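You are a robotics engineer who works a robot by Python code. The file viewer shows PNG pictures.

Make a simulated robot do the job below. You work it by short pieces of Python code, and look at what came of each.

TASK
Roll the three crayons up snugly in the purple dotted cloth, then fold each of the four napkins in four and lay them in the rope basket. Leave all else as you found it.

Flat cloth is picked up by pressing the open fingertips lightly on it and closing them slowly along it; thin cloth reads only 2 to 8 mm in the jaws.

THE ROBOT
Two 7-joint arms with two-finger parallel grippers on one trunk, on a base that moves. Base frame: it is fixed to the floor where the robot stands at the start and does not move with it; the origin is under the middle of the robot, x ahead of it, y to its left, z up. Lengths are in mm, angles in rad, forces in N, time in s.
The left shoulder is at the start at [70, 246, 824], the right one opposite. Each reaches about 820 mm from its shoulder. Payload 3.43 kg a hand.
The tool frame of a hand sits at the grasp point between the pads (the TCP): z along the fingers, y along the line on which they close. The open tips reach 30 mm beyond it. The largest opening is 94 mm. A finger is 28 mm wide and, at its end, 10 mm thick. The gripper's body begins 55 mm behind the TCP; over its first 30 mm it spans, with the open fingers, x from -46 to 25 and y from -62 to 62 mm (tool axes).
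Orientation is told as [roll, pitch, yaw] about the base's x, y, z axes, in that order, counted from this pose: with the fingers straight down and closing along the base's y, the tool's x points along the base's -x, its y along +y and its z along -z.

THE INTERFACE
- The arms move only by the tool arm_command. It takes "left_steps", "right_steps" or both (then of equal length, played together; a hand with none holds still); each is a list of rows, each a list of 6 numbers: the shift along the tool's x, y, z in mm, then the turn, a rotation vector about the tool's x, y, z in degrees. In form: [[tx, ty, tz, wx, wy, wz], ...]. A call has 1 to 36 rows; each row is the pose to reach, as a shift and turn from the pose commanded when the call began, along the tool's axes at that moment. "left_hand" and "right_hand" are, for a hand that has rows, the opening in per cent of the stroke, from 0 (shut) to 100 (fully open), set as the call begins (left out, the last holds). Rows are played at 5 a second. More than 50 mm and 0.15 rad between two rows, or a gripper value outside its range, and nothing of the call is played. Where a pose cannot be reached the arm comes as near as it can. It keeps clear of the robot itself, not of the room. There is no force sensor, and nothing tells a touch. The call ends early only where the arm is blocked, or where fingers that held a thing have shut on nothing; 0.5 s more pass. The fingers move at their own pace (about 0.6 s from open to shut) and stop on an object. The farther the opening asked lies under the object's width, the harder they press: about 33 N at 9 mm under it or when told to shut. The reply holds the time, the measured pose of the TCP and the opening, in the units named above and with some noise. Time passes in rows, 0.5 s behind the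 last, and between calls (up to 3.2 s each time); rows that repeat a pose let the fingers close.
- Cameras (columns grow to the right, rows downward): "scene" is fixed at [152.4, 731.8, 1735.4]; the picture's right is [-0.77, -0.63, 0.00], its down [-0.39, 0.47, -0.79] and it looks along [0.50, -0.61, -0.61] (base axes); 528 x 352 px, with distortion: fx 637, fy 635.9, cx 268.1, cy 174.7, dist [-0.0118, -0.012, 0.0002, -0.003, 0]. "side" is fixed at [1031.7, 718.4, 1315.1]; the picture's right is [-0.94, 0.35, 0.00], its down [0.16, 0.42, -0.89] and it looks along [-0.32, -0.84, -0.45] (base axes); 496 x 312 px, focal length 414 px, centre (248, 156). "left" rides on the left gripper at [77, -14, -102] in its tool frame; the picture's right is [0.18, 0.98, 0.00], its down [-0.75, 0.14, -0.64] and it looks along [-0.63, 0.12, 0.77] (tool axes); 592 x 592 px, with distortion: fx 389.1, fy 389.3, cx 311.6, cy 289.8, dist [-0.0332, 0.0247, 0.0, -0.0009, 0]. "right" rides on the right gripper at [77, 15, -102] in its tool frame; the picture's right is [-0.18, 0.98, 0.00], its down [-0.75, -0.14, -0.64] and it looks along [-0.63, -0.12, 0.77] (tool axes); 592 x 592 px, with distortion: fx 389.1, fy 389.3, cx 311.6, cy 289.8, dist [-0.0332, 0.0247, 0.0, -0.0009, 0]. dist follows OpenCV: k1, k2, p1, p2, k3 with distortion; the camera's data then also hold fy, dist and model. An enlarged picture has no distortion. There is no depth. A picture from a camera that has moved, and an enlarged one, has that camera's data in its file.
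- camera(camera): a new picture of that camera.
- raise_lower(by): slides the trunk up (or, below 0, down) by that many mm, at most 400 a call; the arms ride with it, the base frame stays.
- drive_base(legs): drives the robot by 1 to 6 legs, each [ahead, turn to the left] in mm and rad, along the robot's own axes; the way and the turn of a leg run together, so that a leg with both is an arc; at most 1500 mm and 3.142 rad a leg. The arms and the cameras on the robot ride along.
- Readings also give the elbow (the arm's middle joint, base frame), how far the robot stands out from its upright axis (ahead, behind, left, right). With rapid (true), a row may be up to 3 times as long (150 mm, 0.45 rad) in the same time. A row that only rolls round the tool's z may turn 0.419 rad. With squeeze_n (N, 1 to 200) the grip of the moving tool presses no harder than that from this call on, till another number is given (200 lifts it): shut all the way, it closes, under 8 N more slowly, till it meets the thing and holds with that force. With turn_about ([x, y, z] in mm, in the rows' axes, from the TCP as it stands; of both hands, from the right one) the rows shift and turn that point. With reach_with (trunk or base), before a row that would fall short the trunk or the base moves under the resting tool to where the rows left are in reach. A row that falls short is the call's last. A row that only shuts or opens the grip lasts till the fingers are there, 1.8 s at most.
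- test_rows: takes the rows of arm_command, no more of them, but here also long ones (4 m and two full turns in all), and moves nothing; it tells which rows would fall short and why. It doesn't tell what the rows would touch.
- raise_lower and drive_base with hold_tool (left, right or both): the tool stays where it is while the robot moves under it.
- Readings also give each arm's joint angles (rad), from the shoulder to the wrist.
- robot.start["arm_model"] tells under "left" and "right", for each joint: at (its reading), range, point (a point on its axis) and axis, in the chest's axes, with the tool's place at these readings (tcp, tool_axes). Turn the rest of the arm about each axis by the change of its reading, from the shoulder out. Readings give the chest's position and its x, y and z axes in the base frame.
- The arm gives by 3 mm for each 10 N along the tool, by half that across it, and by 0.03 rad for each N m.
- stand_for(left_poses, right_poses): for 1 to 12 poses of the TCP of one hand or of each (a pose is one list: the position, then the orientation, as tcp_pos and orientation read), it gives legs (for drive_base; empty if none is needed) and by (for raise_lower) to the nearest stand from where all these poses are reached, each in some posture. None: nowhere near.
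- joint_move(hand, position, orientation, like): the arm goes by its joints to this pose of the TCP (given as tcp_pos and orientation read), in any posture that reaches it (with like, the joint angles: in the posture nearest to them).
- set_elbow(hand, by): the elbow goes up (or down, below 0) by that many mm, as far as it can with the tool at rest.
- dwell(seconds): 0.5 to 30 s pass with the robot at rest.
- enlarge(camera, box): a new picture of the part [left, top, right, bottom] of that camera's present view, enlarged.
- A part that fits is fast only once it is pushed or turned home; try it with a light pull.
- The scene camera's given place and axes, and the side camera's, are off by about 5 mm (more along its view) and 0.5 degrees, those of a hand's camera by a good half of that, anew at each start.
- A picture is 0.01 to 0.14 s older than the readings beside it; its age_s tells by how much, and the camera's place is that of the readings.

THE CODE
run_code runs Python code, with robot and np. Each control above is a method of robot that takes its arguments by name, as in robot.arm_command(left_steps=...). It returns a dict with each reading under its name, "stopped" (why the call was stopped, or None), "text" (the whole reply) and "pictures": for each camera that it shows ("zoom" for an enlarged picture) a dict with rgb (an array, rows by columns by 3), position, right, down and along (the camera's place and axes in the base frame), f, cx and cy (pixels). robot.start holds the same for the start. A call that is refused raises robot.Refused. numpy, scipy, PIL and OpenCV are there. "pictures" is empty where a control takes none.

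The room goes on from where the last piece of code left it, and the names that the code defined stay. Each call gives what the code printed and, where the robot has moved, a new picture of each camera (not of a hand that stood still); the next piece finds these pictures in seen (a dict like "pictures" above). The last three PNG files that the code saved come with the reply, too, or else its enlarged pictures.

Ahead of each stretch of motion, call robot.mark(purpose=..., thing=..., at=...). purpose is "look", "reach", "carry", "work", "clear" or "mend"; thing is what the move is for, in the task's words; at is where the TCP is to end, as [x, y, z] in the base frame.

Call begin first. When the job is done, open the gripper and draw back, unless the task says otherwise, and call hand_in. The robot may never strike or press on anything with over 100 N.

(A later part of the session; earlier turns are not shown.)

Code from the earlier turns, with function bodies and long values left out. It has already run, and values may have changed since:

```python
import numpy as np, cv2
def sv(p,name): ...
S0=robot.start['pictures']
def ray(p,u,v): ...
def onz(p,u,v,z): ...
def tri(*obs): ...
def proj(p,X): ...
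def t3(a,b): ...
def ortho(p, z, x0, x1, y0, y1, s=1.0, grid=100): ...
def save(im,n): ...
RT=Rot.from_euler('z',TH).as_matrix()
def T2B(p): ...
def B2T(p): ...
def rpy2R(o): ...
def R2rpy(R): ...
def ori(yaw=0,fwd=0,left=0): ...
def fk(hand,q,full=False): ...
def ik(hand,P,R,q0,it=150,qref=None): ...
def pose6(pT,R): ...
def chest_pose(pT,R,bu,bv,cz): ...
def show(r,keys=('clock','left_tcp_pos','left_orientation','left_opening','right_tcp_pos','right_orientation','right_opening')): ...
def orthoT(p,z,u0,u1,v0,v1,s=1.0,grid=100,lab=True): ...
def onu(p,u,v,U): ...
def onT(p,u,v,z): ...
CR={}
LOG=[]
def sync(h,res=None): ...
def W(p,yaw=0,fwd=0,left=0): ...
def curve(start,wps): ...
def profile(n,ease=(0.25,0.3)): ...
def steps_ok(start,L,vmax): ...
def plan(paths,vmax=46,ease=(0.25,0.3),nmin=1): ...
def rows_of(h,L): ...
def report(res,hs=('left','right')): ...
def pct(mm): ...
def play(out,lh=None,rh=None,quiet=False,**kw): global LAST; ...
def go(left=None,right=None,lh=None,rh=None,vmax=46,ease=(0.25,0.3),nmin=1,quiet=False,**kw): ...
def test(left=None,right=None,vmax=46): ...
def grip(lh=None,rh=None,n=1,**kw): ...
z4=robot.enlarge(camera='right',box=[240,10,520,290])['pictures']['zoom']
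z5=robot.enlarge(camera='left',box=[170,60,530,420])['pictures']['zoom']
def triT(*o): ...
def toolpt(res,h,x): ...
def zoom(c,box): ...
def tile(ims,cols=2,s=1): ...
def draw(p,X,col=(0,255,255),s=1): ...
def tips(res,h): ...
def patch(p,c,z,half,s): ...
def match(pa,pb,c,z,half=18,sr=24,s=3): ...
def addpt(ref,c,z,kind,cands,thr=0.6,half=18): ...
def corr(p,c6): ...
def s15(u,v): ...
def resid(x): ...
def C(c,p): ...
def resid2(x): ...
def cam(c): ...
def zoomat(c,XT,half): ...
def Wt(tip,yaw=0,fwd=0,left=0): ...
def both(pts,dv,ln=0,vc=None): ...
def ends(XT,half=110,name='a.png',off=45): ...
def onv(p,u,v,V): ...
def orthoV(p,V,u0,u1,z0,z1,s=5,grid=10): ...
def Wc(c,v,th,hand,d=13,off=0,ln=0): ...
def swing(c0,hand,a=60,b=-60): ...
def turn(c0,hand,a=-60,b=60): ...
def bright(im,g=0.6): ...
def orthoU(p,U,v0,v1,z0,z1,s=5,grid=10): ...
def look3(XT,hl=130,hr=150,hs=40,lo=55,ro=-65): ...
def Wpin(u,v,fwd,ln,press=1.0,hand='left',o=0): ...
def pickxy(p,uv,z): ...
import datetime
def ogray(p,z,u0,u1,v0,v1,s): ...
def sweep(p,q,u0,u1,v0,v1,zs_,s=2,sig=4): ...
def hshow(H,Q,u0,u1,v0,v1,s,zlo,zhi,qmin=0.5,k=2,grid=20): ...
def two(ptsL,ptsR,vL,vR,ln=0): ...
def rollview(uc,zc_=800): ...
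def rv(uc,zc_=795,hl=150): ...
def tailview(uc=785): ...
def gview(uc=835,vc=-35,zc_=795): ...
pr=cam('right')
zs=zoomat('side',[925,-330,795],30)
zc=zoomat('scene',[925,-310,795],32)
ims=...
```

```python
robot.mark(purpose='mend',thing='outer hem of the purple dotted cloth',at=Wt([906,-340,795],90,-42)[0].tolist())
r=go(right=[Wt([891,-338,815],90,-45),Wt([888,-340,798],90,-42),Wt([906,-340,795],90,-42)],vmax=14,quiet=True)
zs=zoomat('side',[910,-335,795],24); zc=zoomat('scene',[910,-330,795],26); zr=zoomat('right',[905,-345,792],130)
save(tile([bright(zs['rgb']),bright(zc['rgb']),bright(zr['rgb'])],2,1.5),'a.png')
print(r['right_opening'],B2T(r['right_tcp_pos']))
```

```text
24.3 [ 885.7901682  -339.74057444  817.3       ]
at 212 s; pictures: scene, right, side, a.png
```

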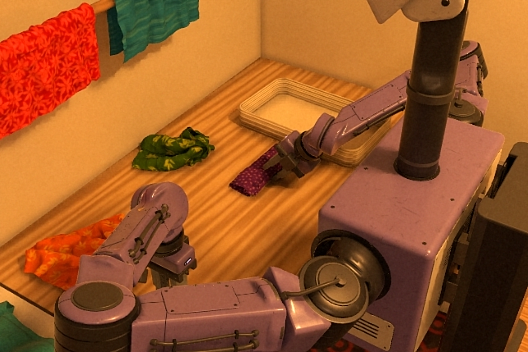

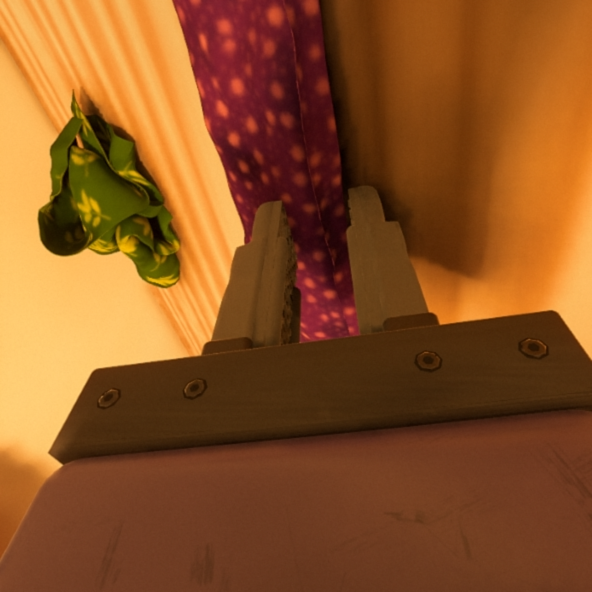

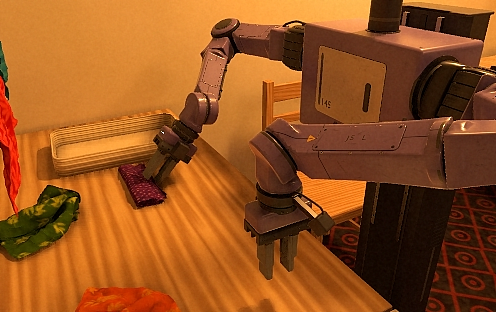

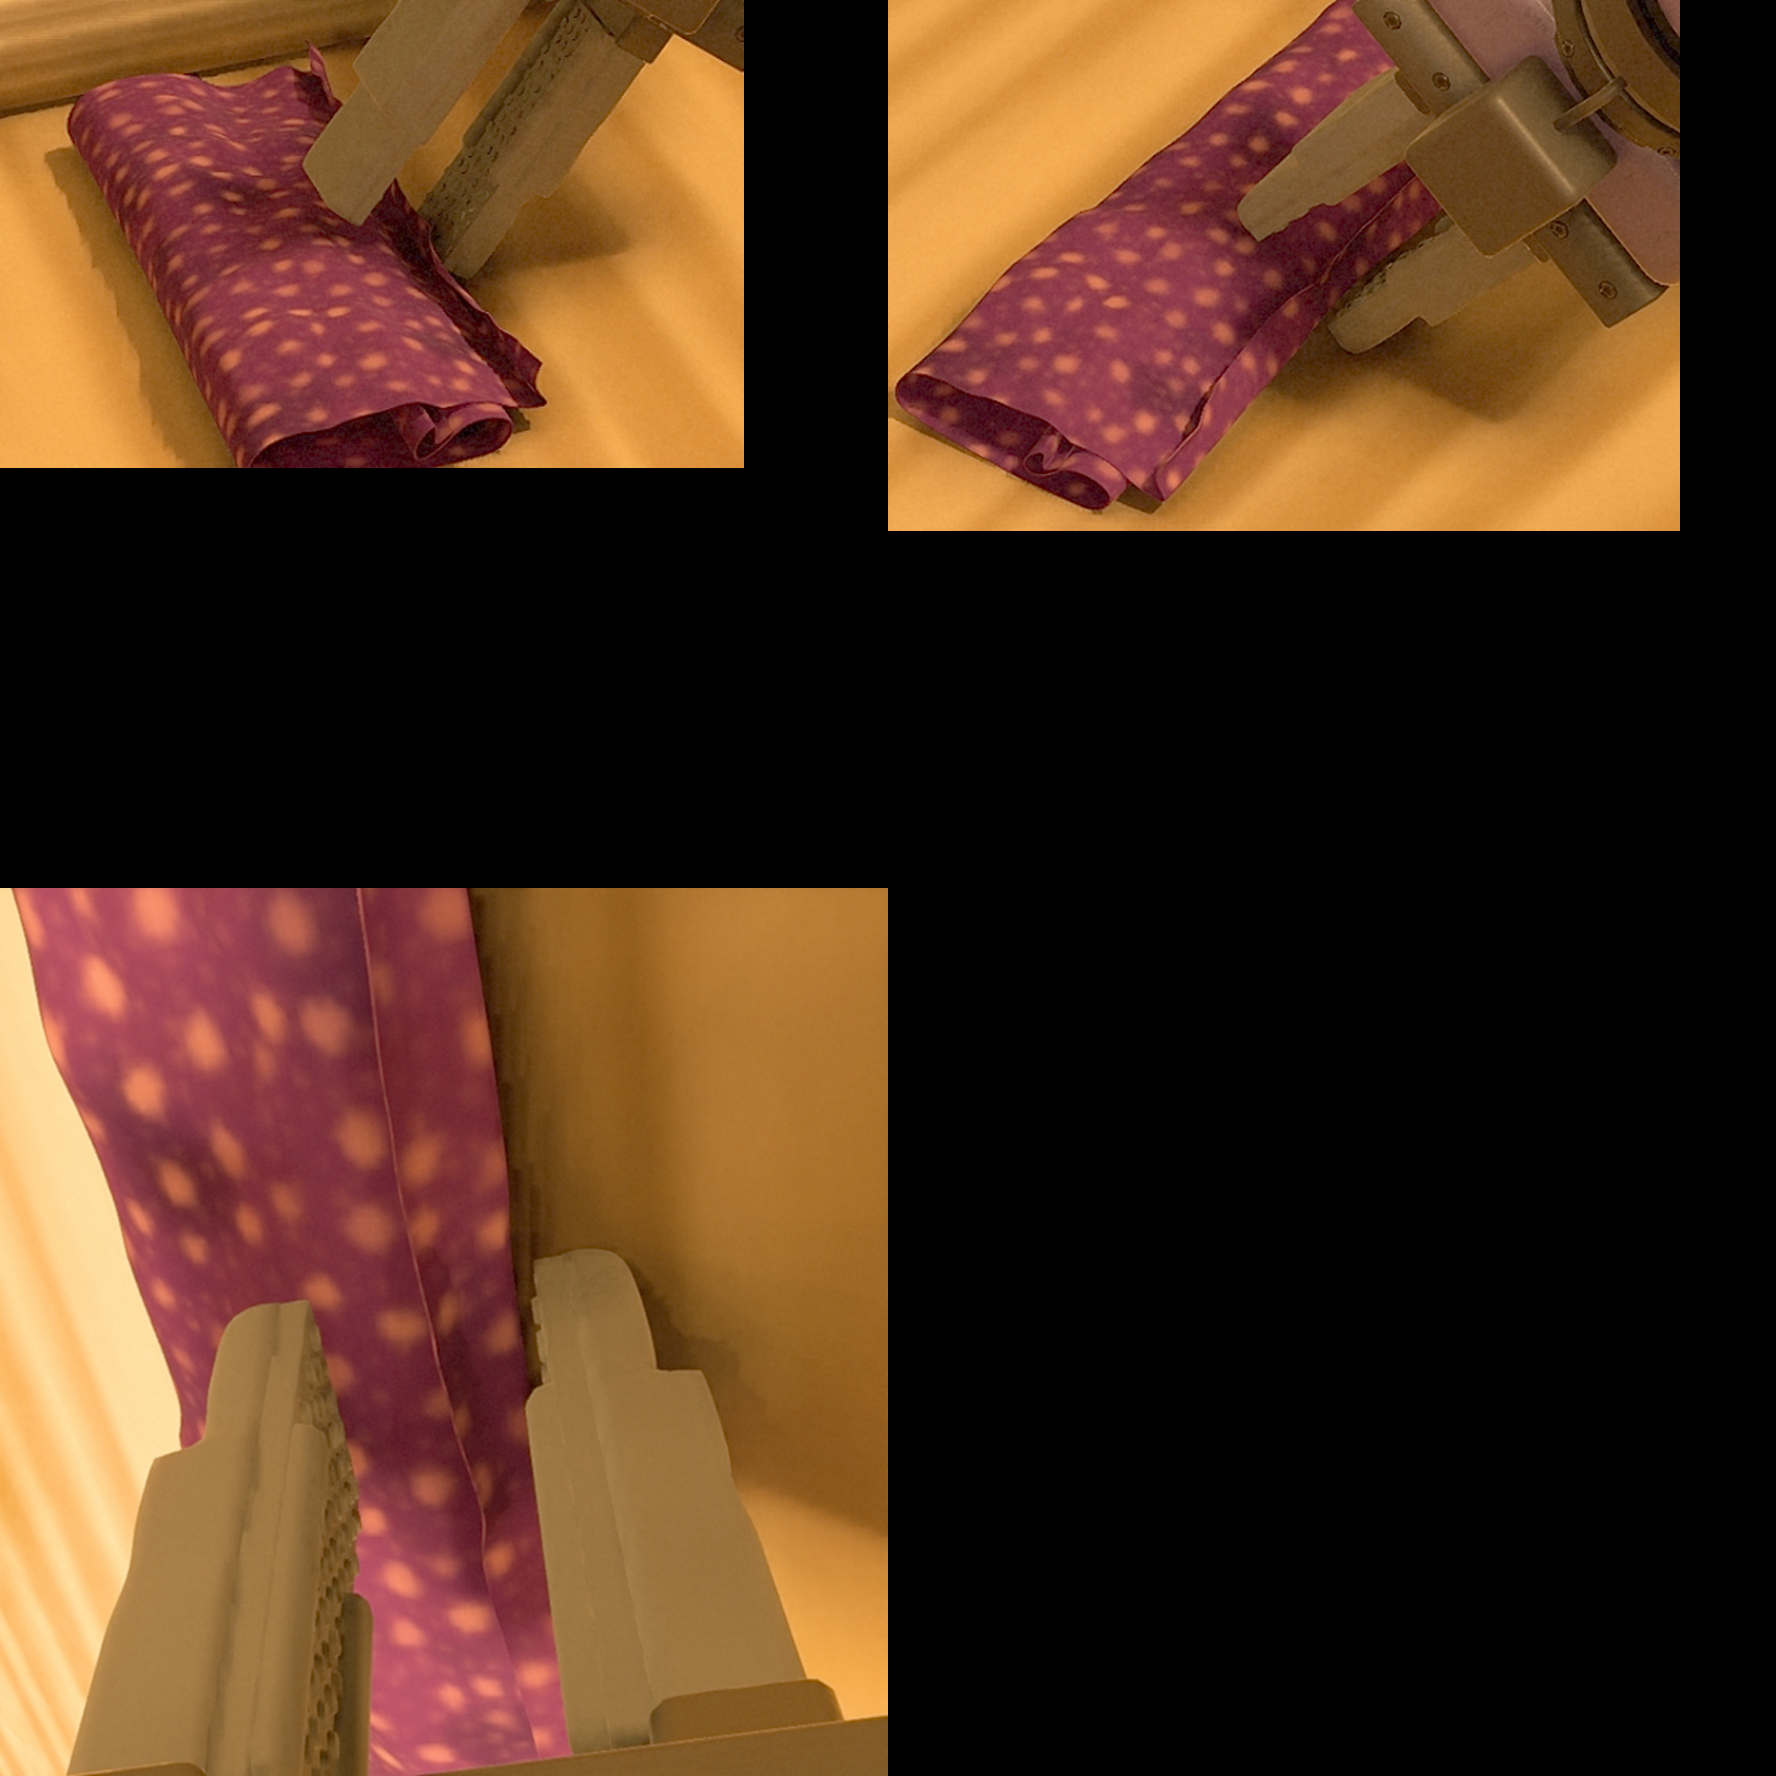

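```python
r=grip(rh=0,squeeze_n=7); print(r['right_opening'])
zs=zoomat('side',[910,-335,795],24); zr=zoomat('right',[905,-345,792],130)
save(tile([bright(zs['rgb']),bright(zr['rgb'])],2,1.5),'a.png')
```

```text
right T [ 886.3 -339.8  817.8] err [0.4 0.2 0.5] rot [-0.2  0.  -0.2] open 3.8 q [ 1.63  1.41  1.05  2.34 -2.36 -1.1   0.08] elb [ 561. -583. 1077.]
t 213.0 chest z 1087.4
3.8
at 213 s; pictures: scene, right, side, a.png
```

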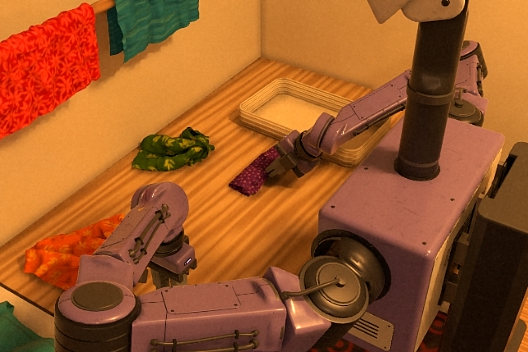

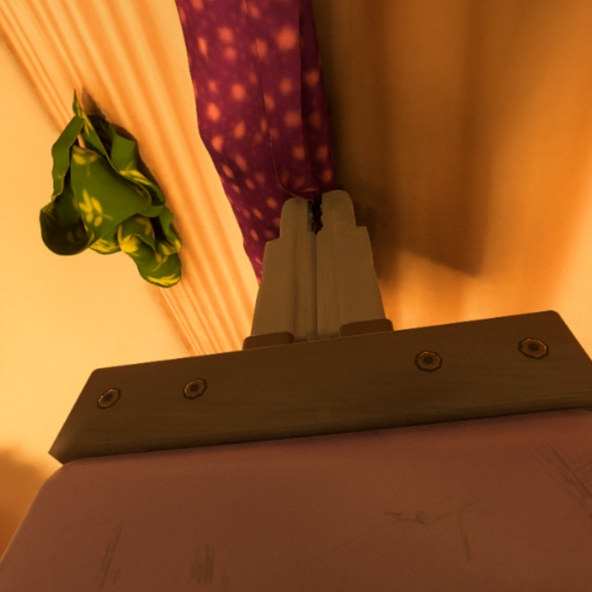

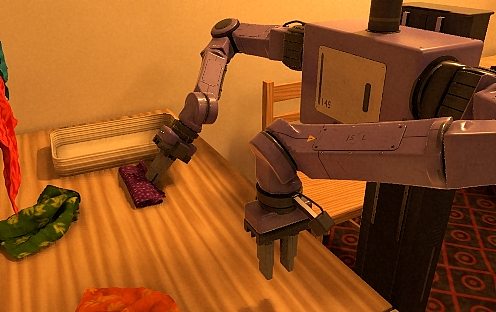

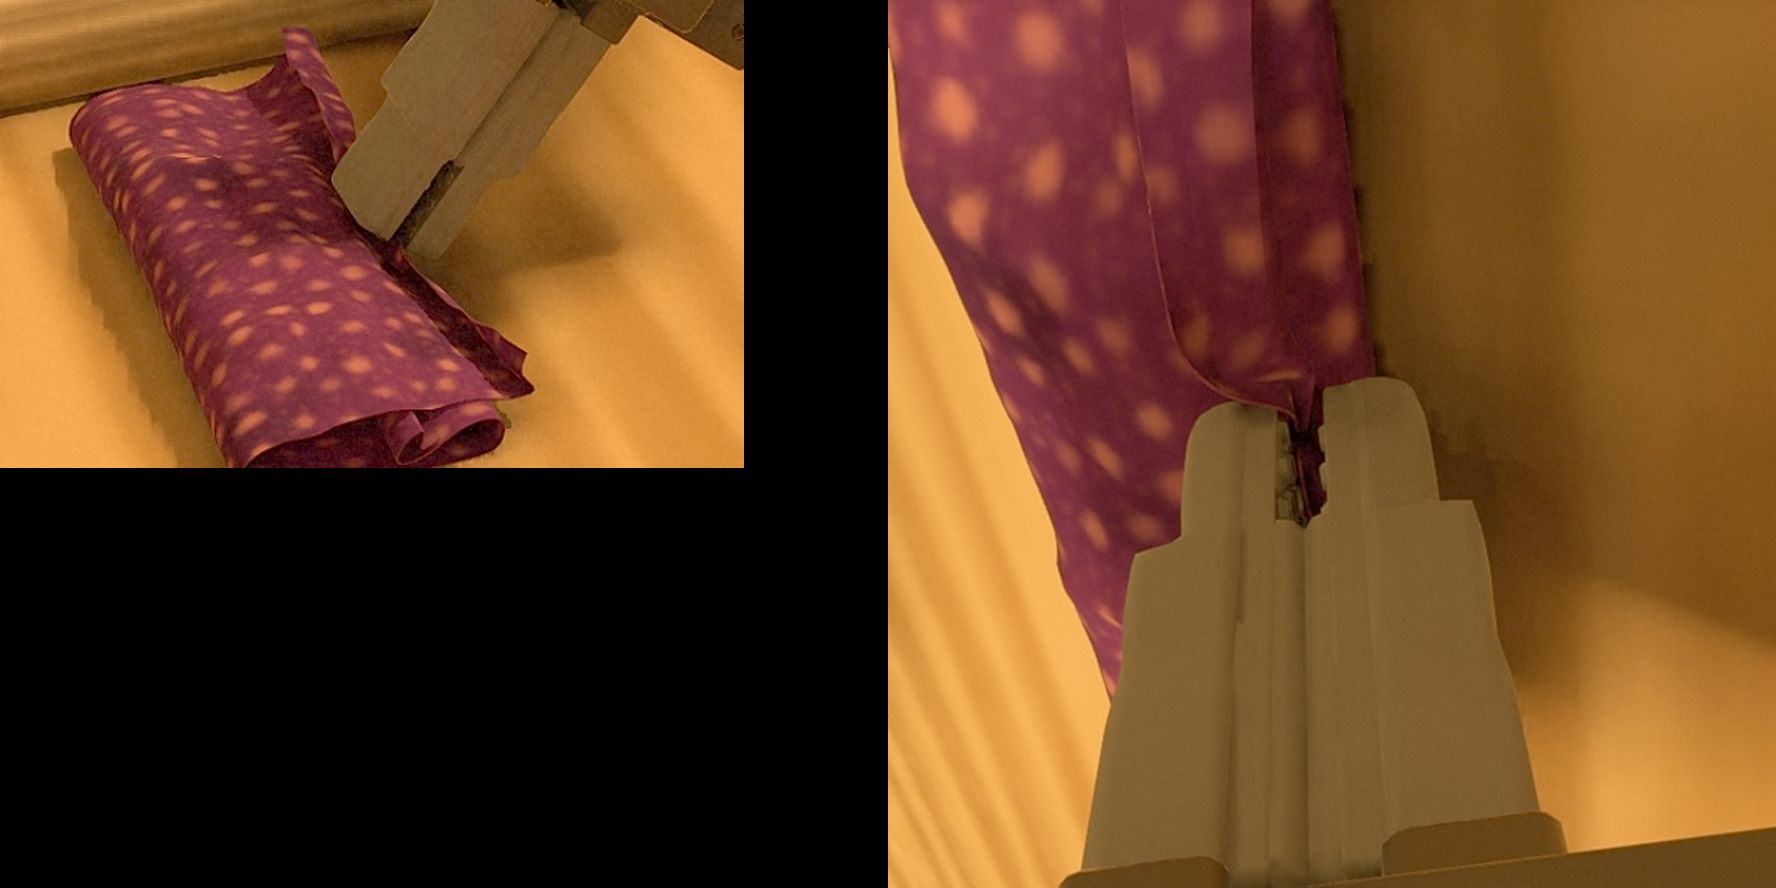

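```python
r=go(right=[Wt([907,-340,815],90,-42),Wt([915,-340,834],90,-42)],vmax=14,squeeze_n=12)
def rview(uc=925,vc=-340,zc_=800,h=130):
    zs=zoomat('side',[uc,vc+25,zc_],30); zc=zoomat('scene',[uc,vc+20,zc_],32); pr=cam('right')
    save(tile([cv2.resize(bright(zs['rgb'],0.55),None,fx=1.8,fy=1.8,interpolation=cv2.INTER_CUBIC),cv2.resize(bright(zc['rgb'],0.55),None,fx=1.7,fy=1.7,interpolation=cv2.INTER_CUBIC)],2),'a.png')
    save(cv2.resize(bright(pr['rgb'],0.55),None,fx=1.7,fy=1.7,interpolation=cv2.INTER_CUBIC),'b.png')
    return zs,zc,pr
zs,zc,pr=rview()
```

```text
right T [ 894.9 -340.2  856.6] err [-0.  -0.2  0.3] rot [-0.2  0.1 -0. ] open 1.9 q [ 1.72  1.43  1.1   2.36 -2.19 -1.15 -0.01] elb [ 555. -584. 1084.]
t 214.7 chest z 1087.4
at 215 s; pictures: scene, right, side, a.png, b.png
```

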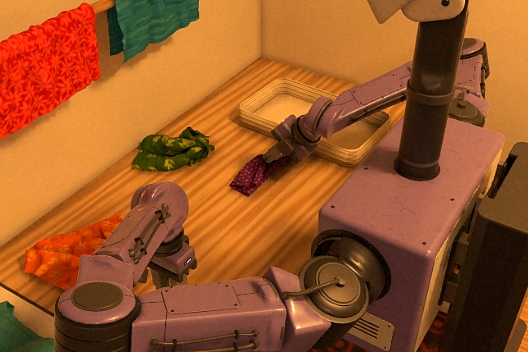

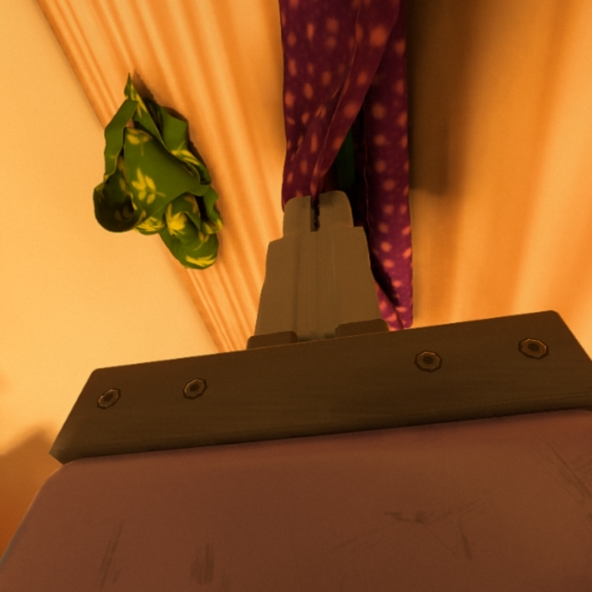

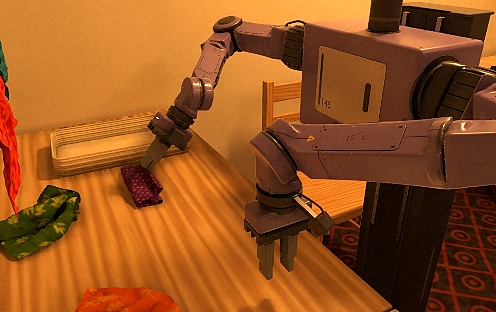

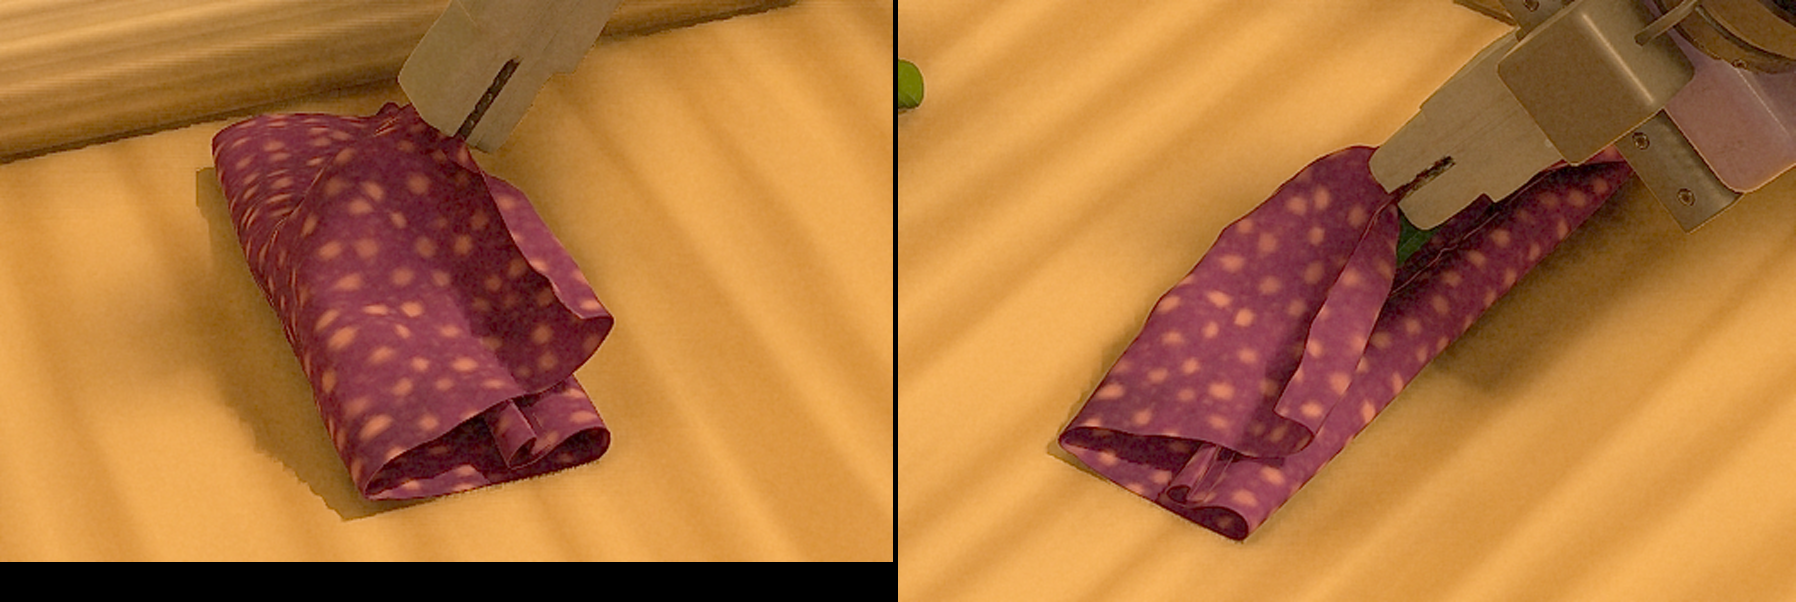

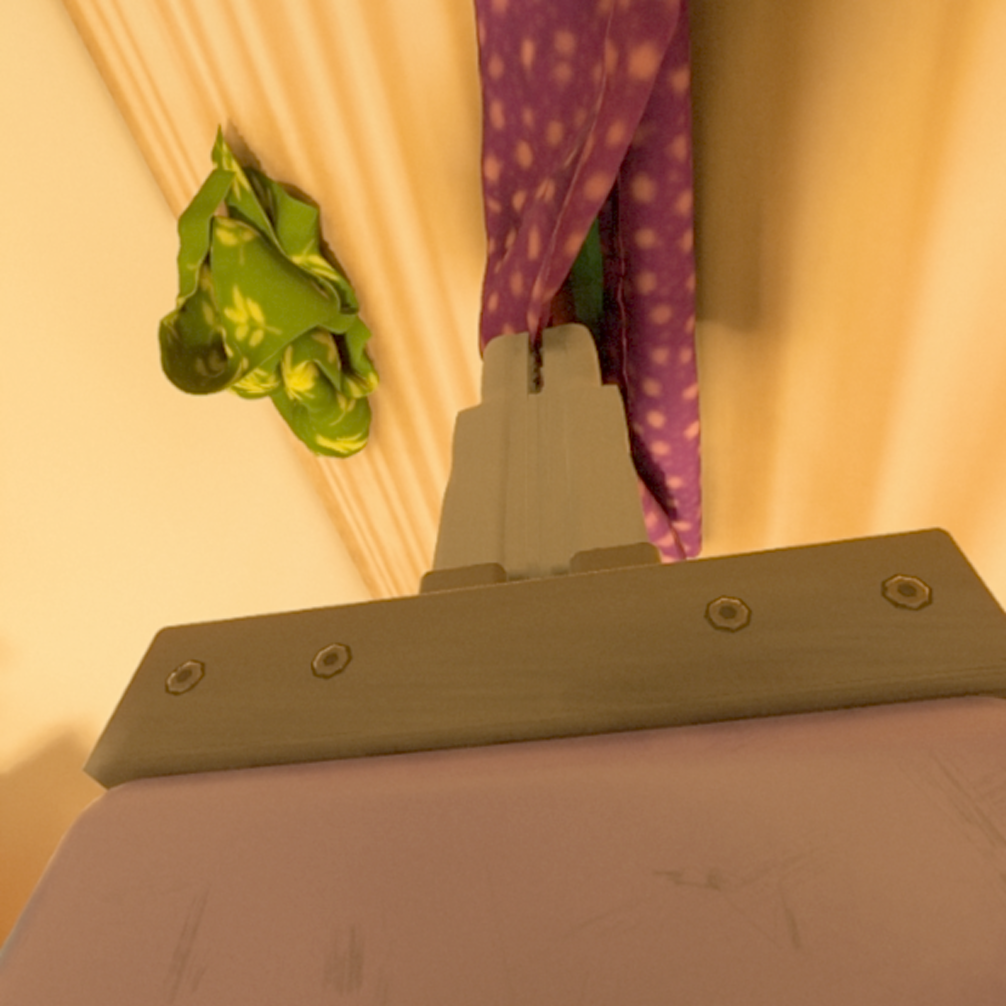

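```python
zr=zoomat('right',[925,-355,792],110)
zc=zoomat('scene',[925,-340,792],22)
save(tile([bright(orthoT(zr,793,885,985,-420,-280,6,10),0.42),bright(orthoT(zc,793,885,985,-420,-280,6,10),0.42)],2),'a.png')
save(tile([bright(zr['rgb'],0.4),bright(zc['rgb'],0.42)],2,1.5),'b.png')
print(B2T(zr['position']))
```

```text
[ 811.74361886 -420.53821336  929.96395115]
at 215 s; pictures: a.png, b.png
```

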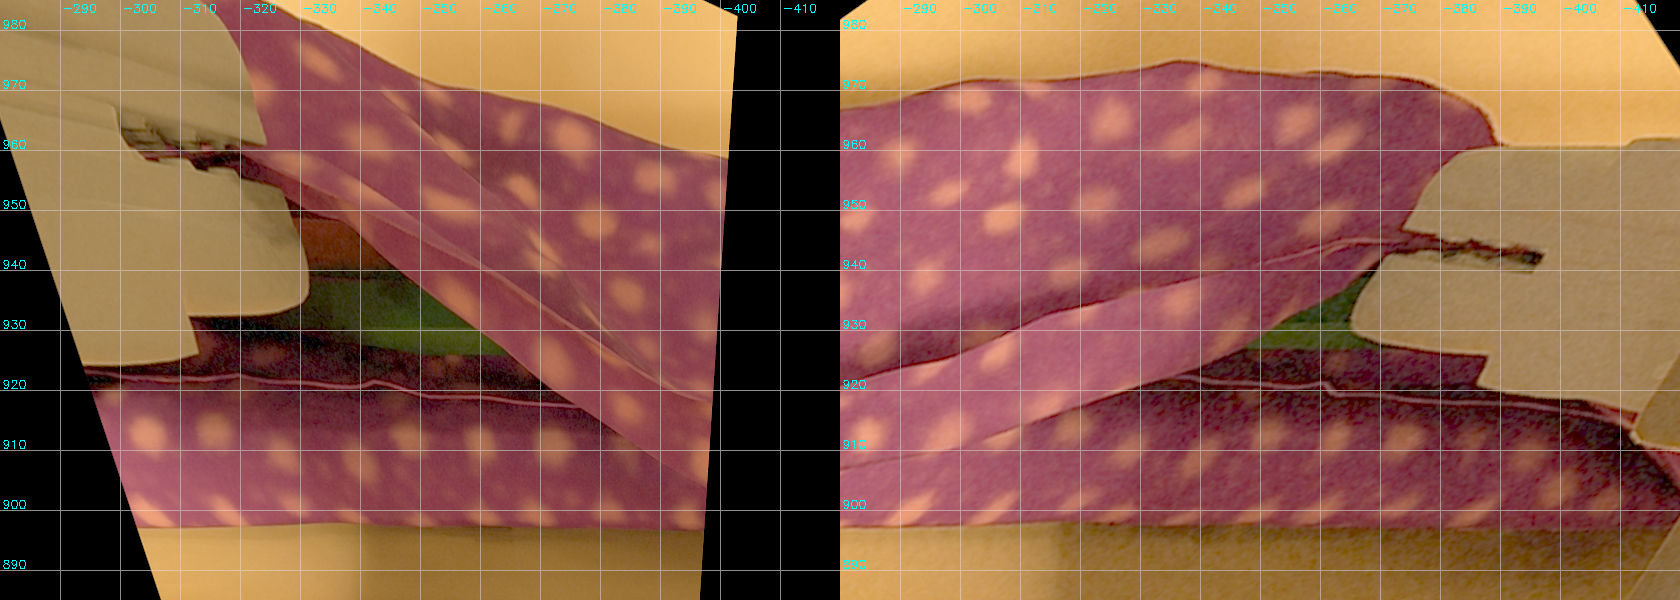

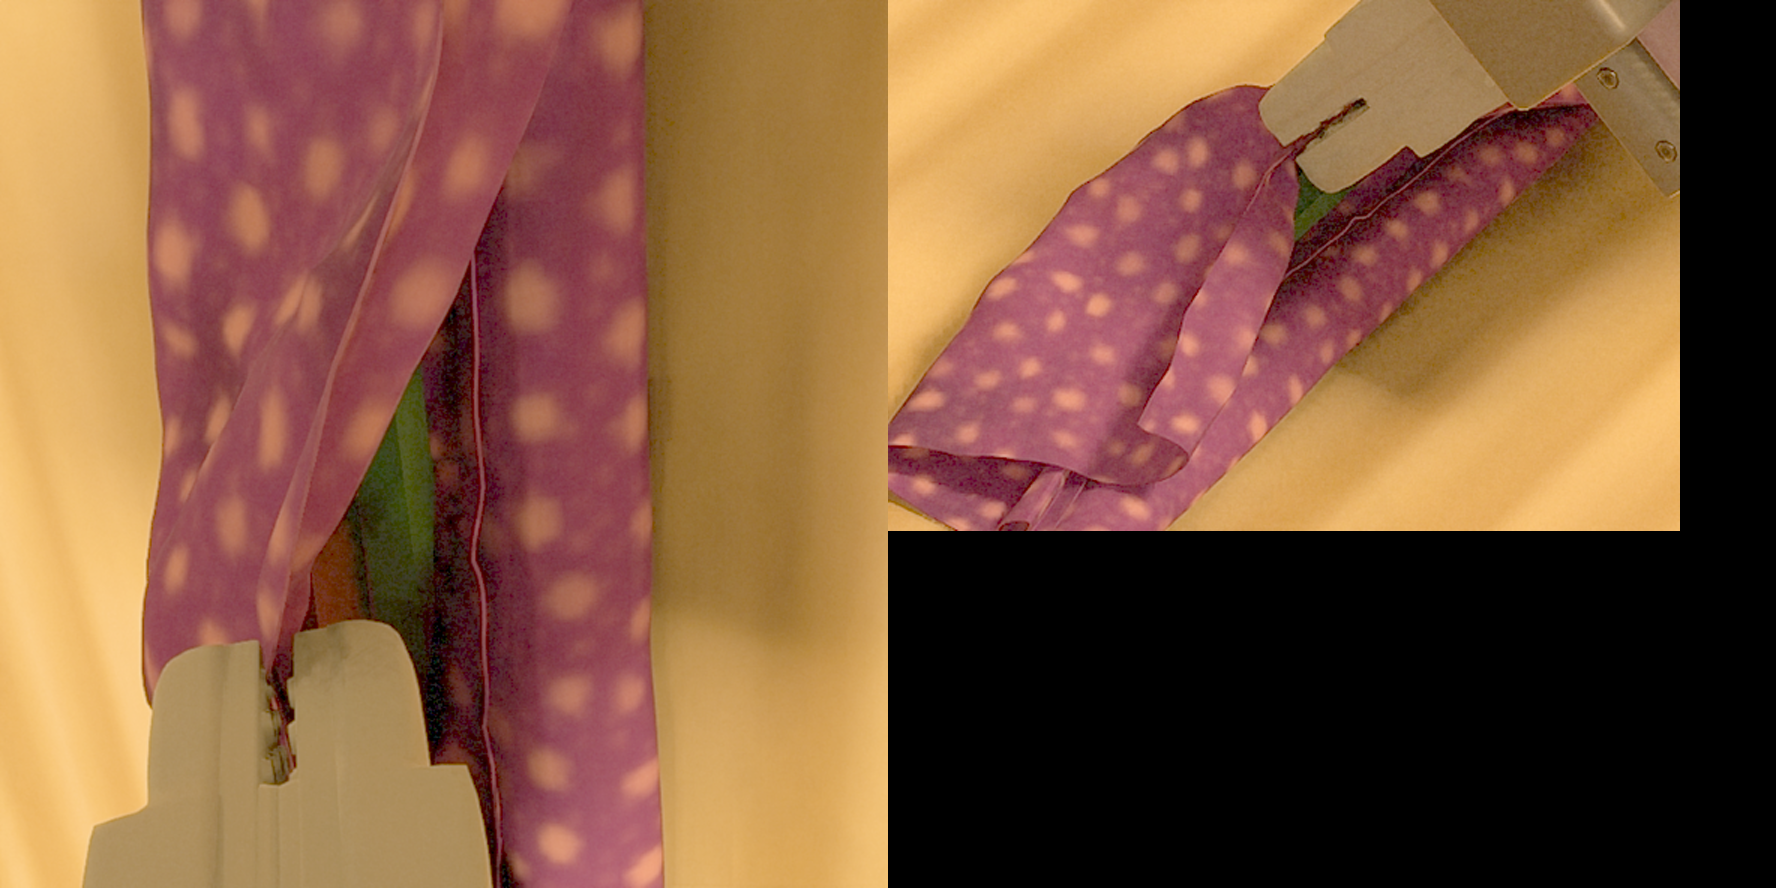

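```python
r=go(right=[Wt([884,-340,831],90,-42)],vmax=12)
zs,zc,pr=rview(915)
zr=zoomat('right',[925,-355,792],130)
save(tile([bright(orthoT(zr,793,860,985,-420,-280,5,10),0.45),bright(orthoT(zs,790,860,985,-460,-220,3.8,10),0.5)],2),'b.png')
```

```text
right T [ 863.7 -339.6  853.4] err [-0.2  0.4  0.1] rot [-0.1  0.  -0. ] open 1.9 q [ 1.71  1.52  1.07  2.46 -2.24 -1.18  0.01] elb [ 529. -589. 1079.]
t 216.0 chest z 1087.4
at 216 s; pictures: scene, right, side, a.png, b.png
```

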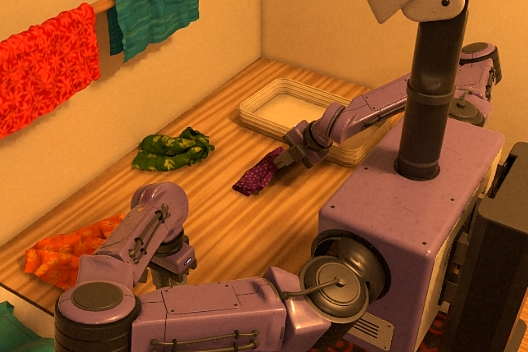

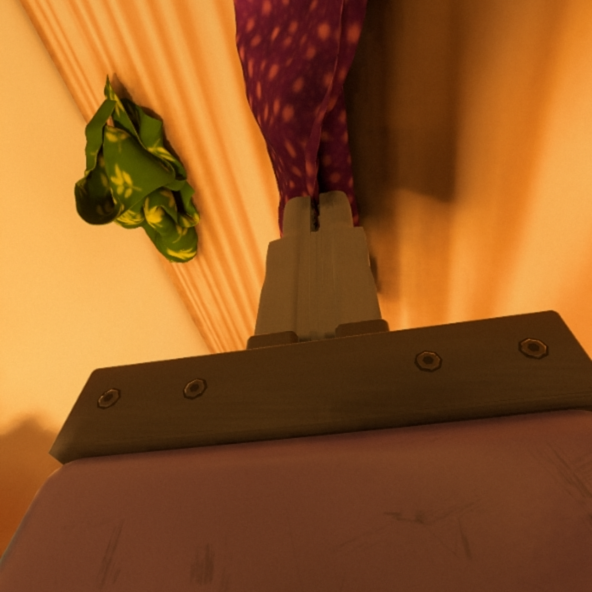

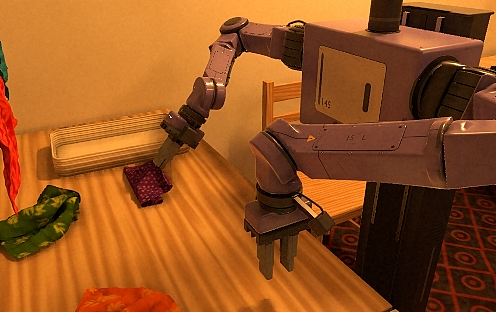

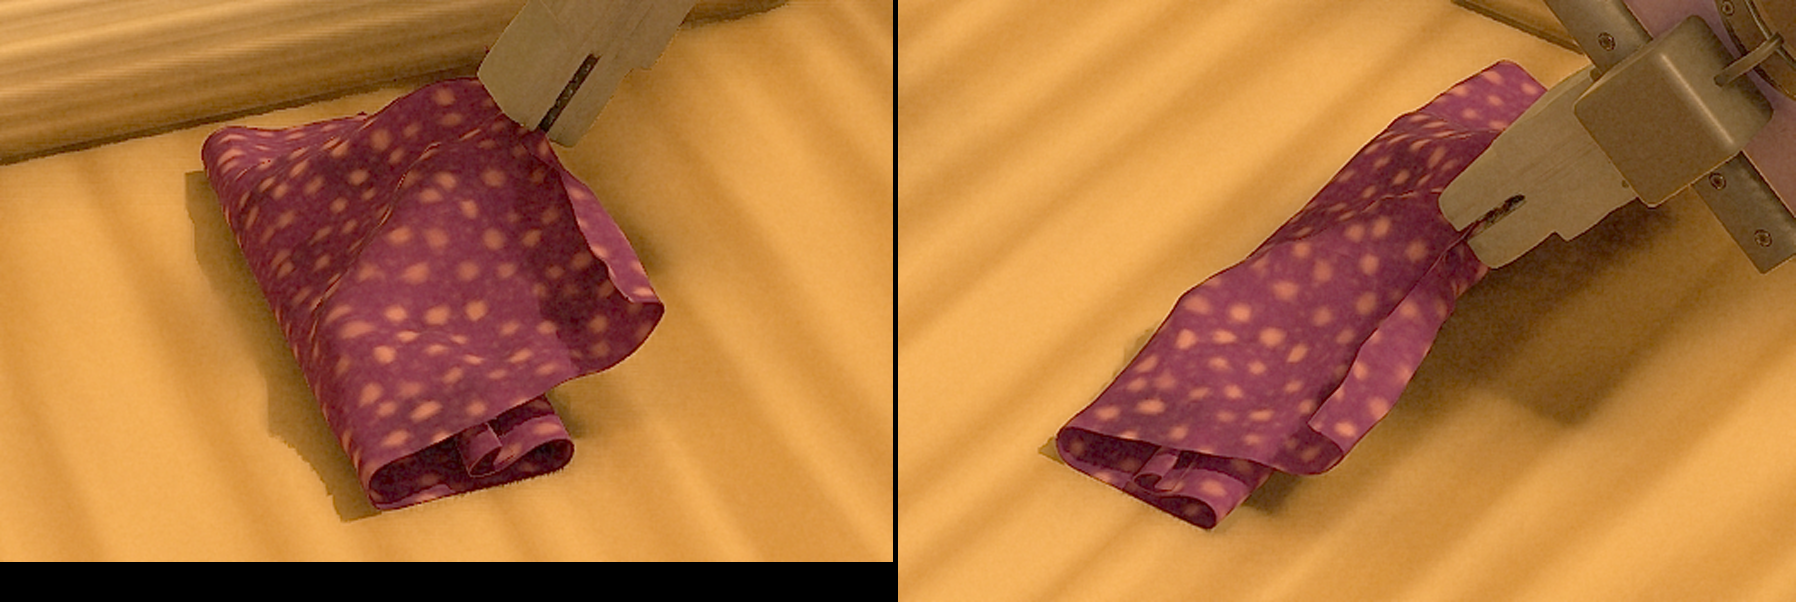

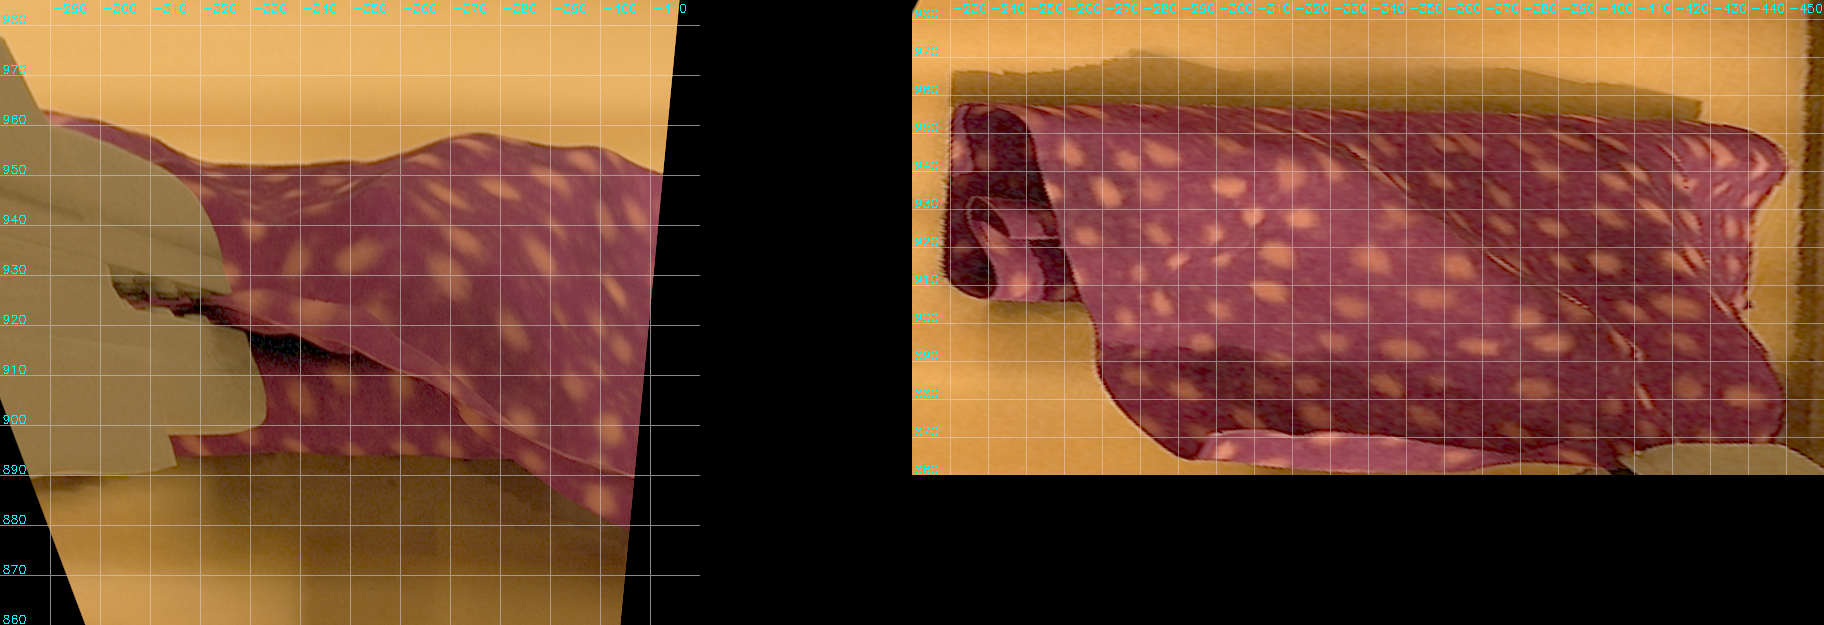

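```python
r=go(right=[Wt([868,-340,822],90,-40)],vmax=8)
zs,zc,pr=rview(905)
zr=zoomat('right',[915,-355,792],130)
save(tile([bright(orthoT(zr,793,850,985,-420,-280,5,10),0.45),bright(orthoT(zs,790,850,985,-460,-220,3.8,10),0.5)],2),'b.png')
```

```text
right T [ 848.8 -340.3  845.2] err [ 0.1 -0.3  0.2] rot [-0.1 -0.1 -0. ] open 1.9 q [ 1.7   1.55  1.05  2.49 -2.23 -1.19  0.  ] elb [ 520. -591. 1077.]
t 217.4 chest z 1087.4
at 217 s; pictures: scene, right, side, a.png, b.png
```

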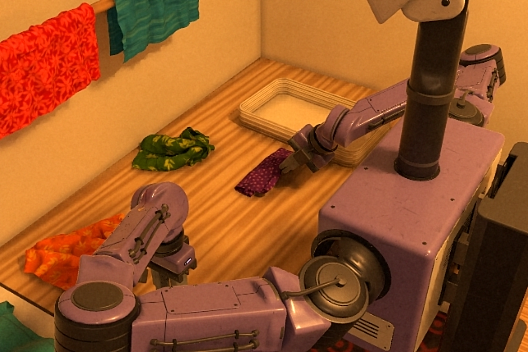

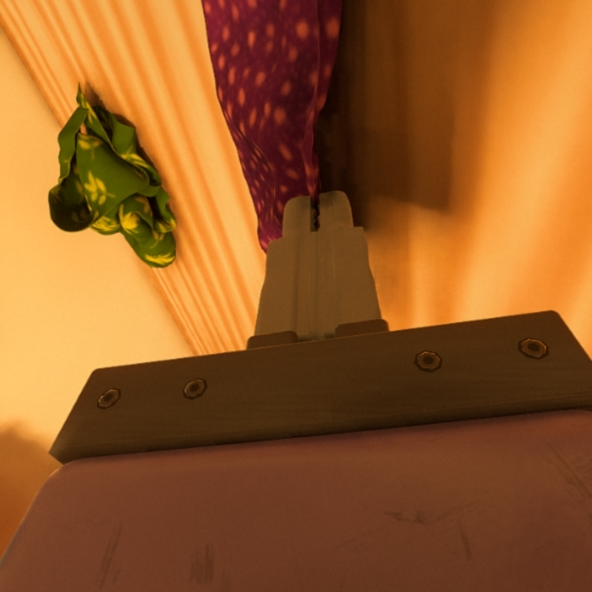

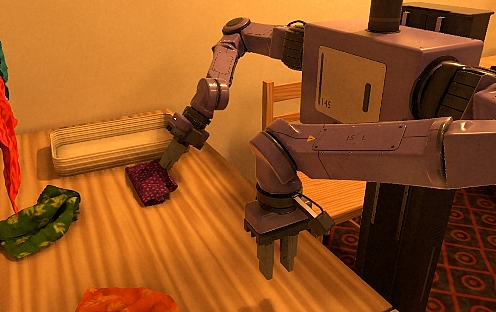

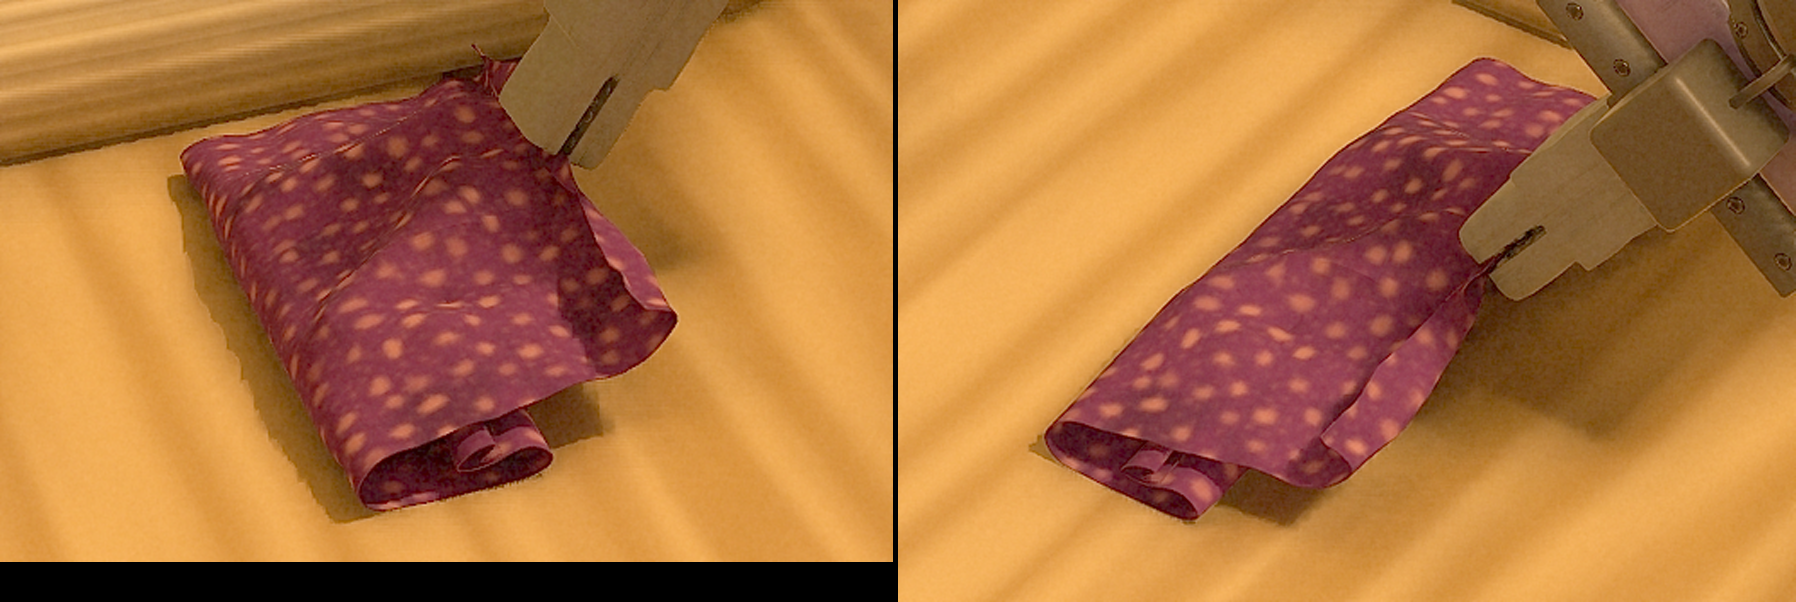

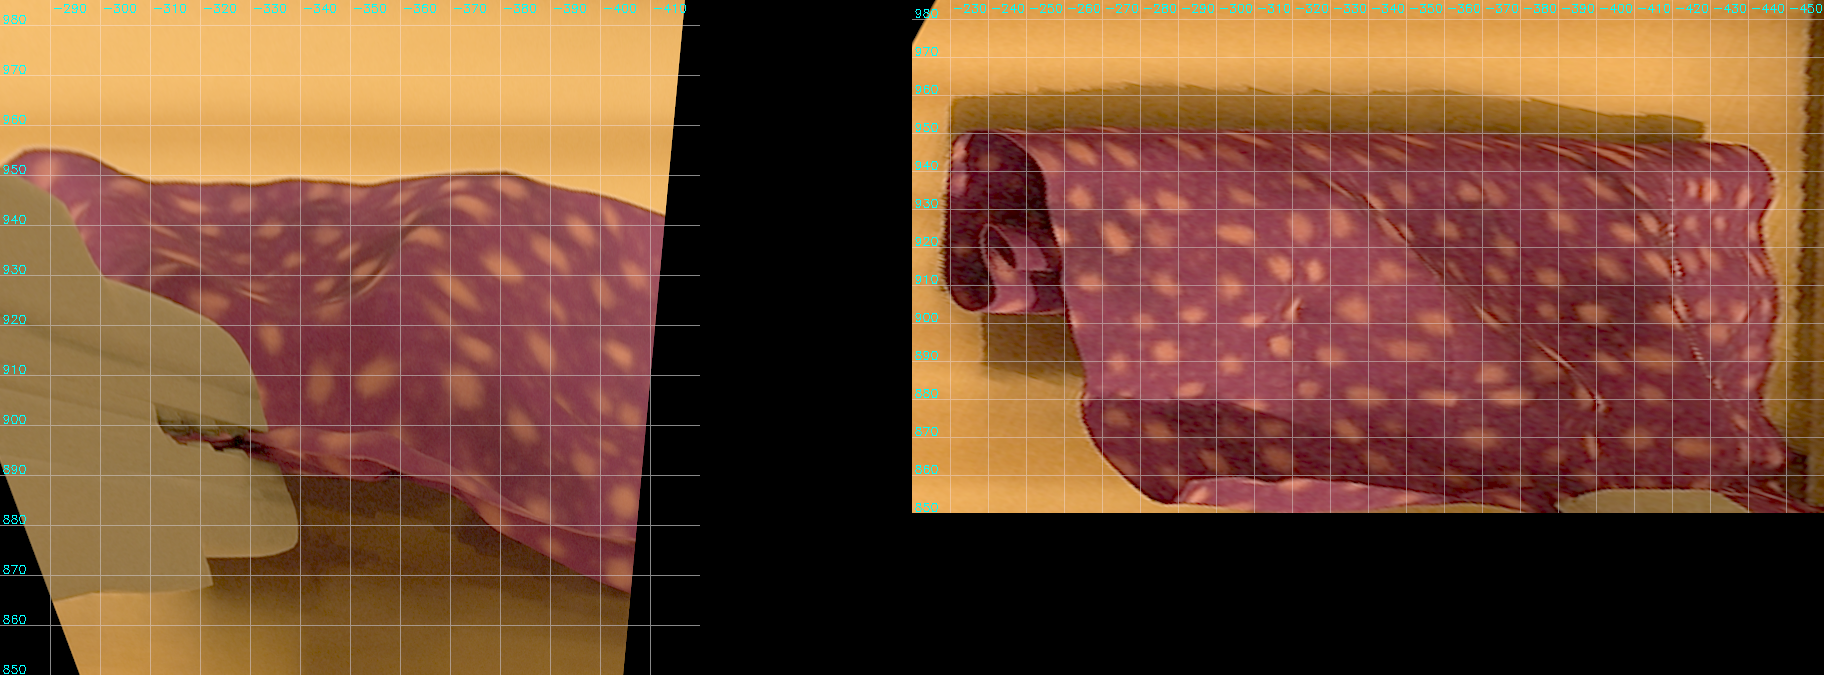

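```python
r=go(right=[Wt([864,-340,807],90,-36),Wt([865,-340,794],90,-30)],vmax=10,quiet=True)
r=grip(rh=15)
robot.mark(purpose='mend',thing='rolled purple dotted cloth',at=Wt([917,-336,825],90,0)[0].tolist())
r=go(right=[Wt([853,-340,806],90,-30),Wt([860,-339,832],90,-18)],vmax=22,quiet=True,ease=(0.3,0.0))
r=go(right=[Wt([890,-337,838],90,-8),Wt([916,-336,824],90,0)],vmax=26,rh=70,ease=(0.0,0.4))
zs,zc,pr=rview(905)
save(tile([bright(orthoT(pr,790,840,985,-460,-220,3.8,10),0.45),bright(orthoT(zs,790,840,985,-460,-220,3.8,10),0.5)],2),'b.png')
```

```text
right T [ 850.4 -340.   819.6] err [ 0.4  0.  -0.4] rot [-0.2 -0.2  0. ] open 14.8 q [ 1.71  1.45  1.05  2.39 -2.01 -1.22 -0.07] elb [ 549. -586. 1081.]
t 219.1 chest z 1087.4
right T [ 916.1 -335.8  853.8] err [ 0.1  0.2 -0.2] rot [ 0.1  0.2 -0. ] open 70.3 q [ 1.78  1.04  1.19  1.82 -1.02 -1.63 -0.34] elb [ 657. -537. 1113.]
t 222.2 chest z 1087.3
at 222 s; pictures: scene, right, side, a.png, b.png
```

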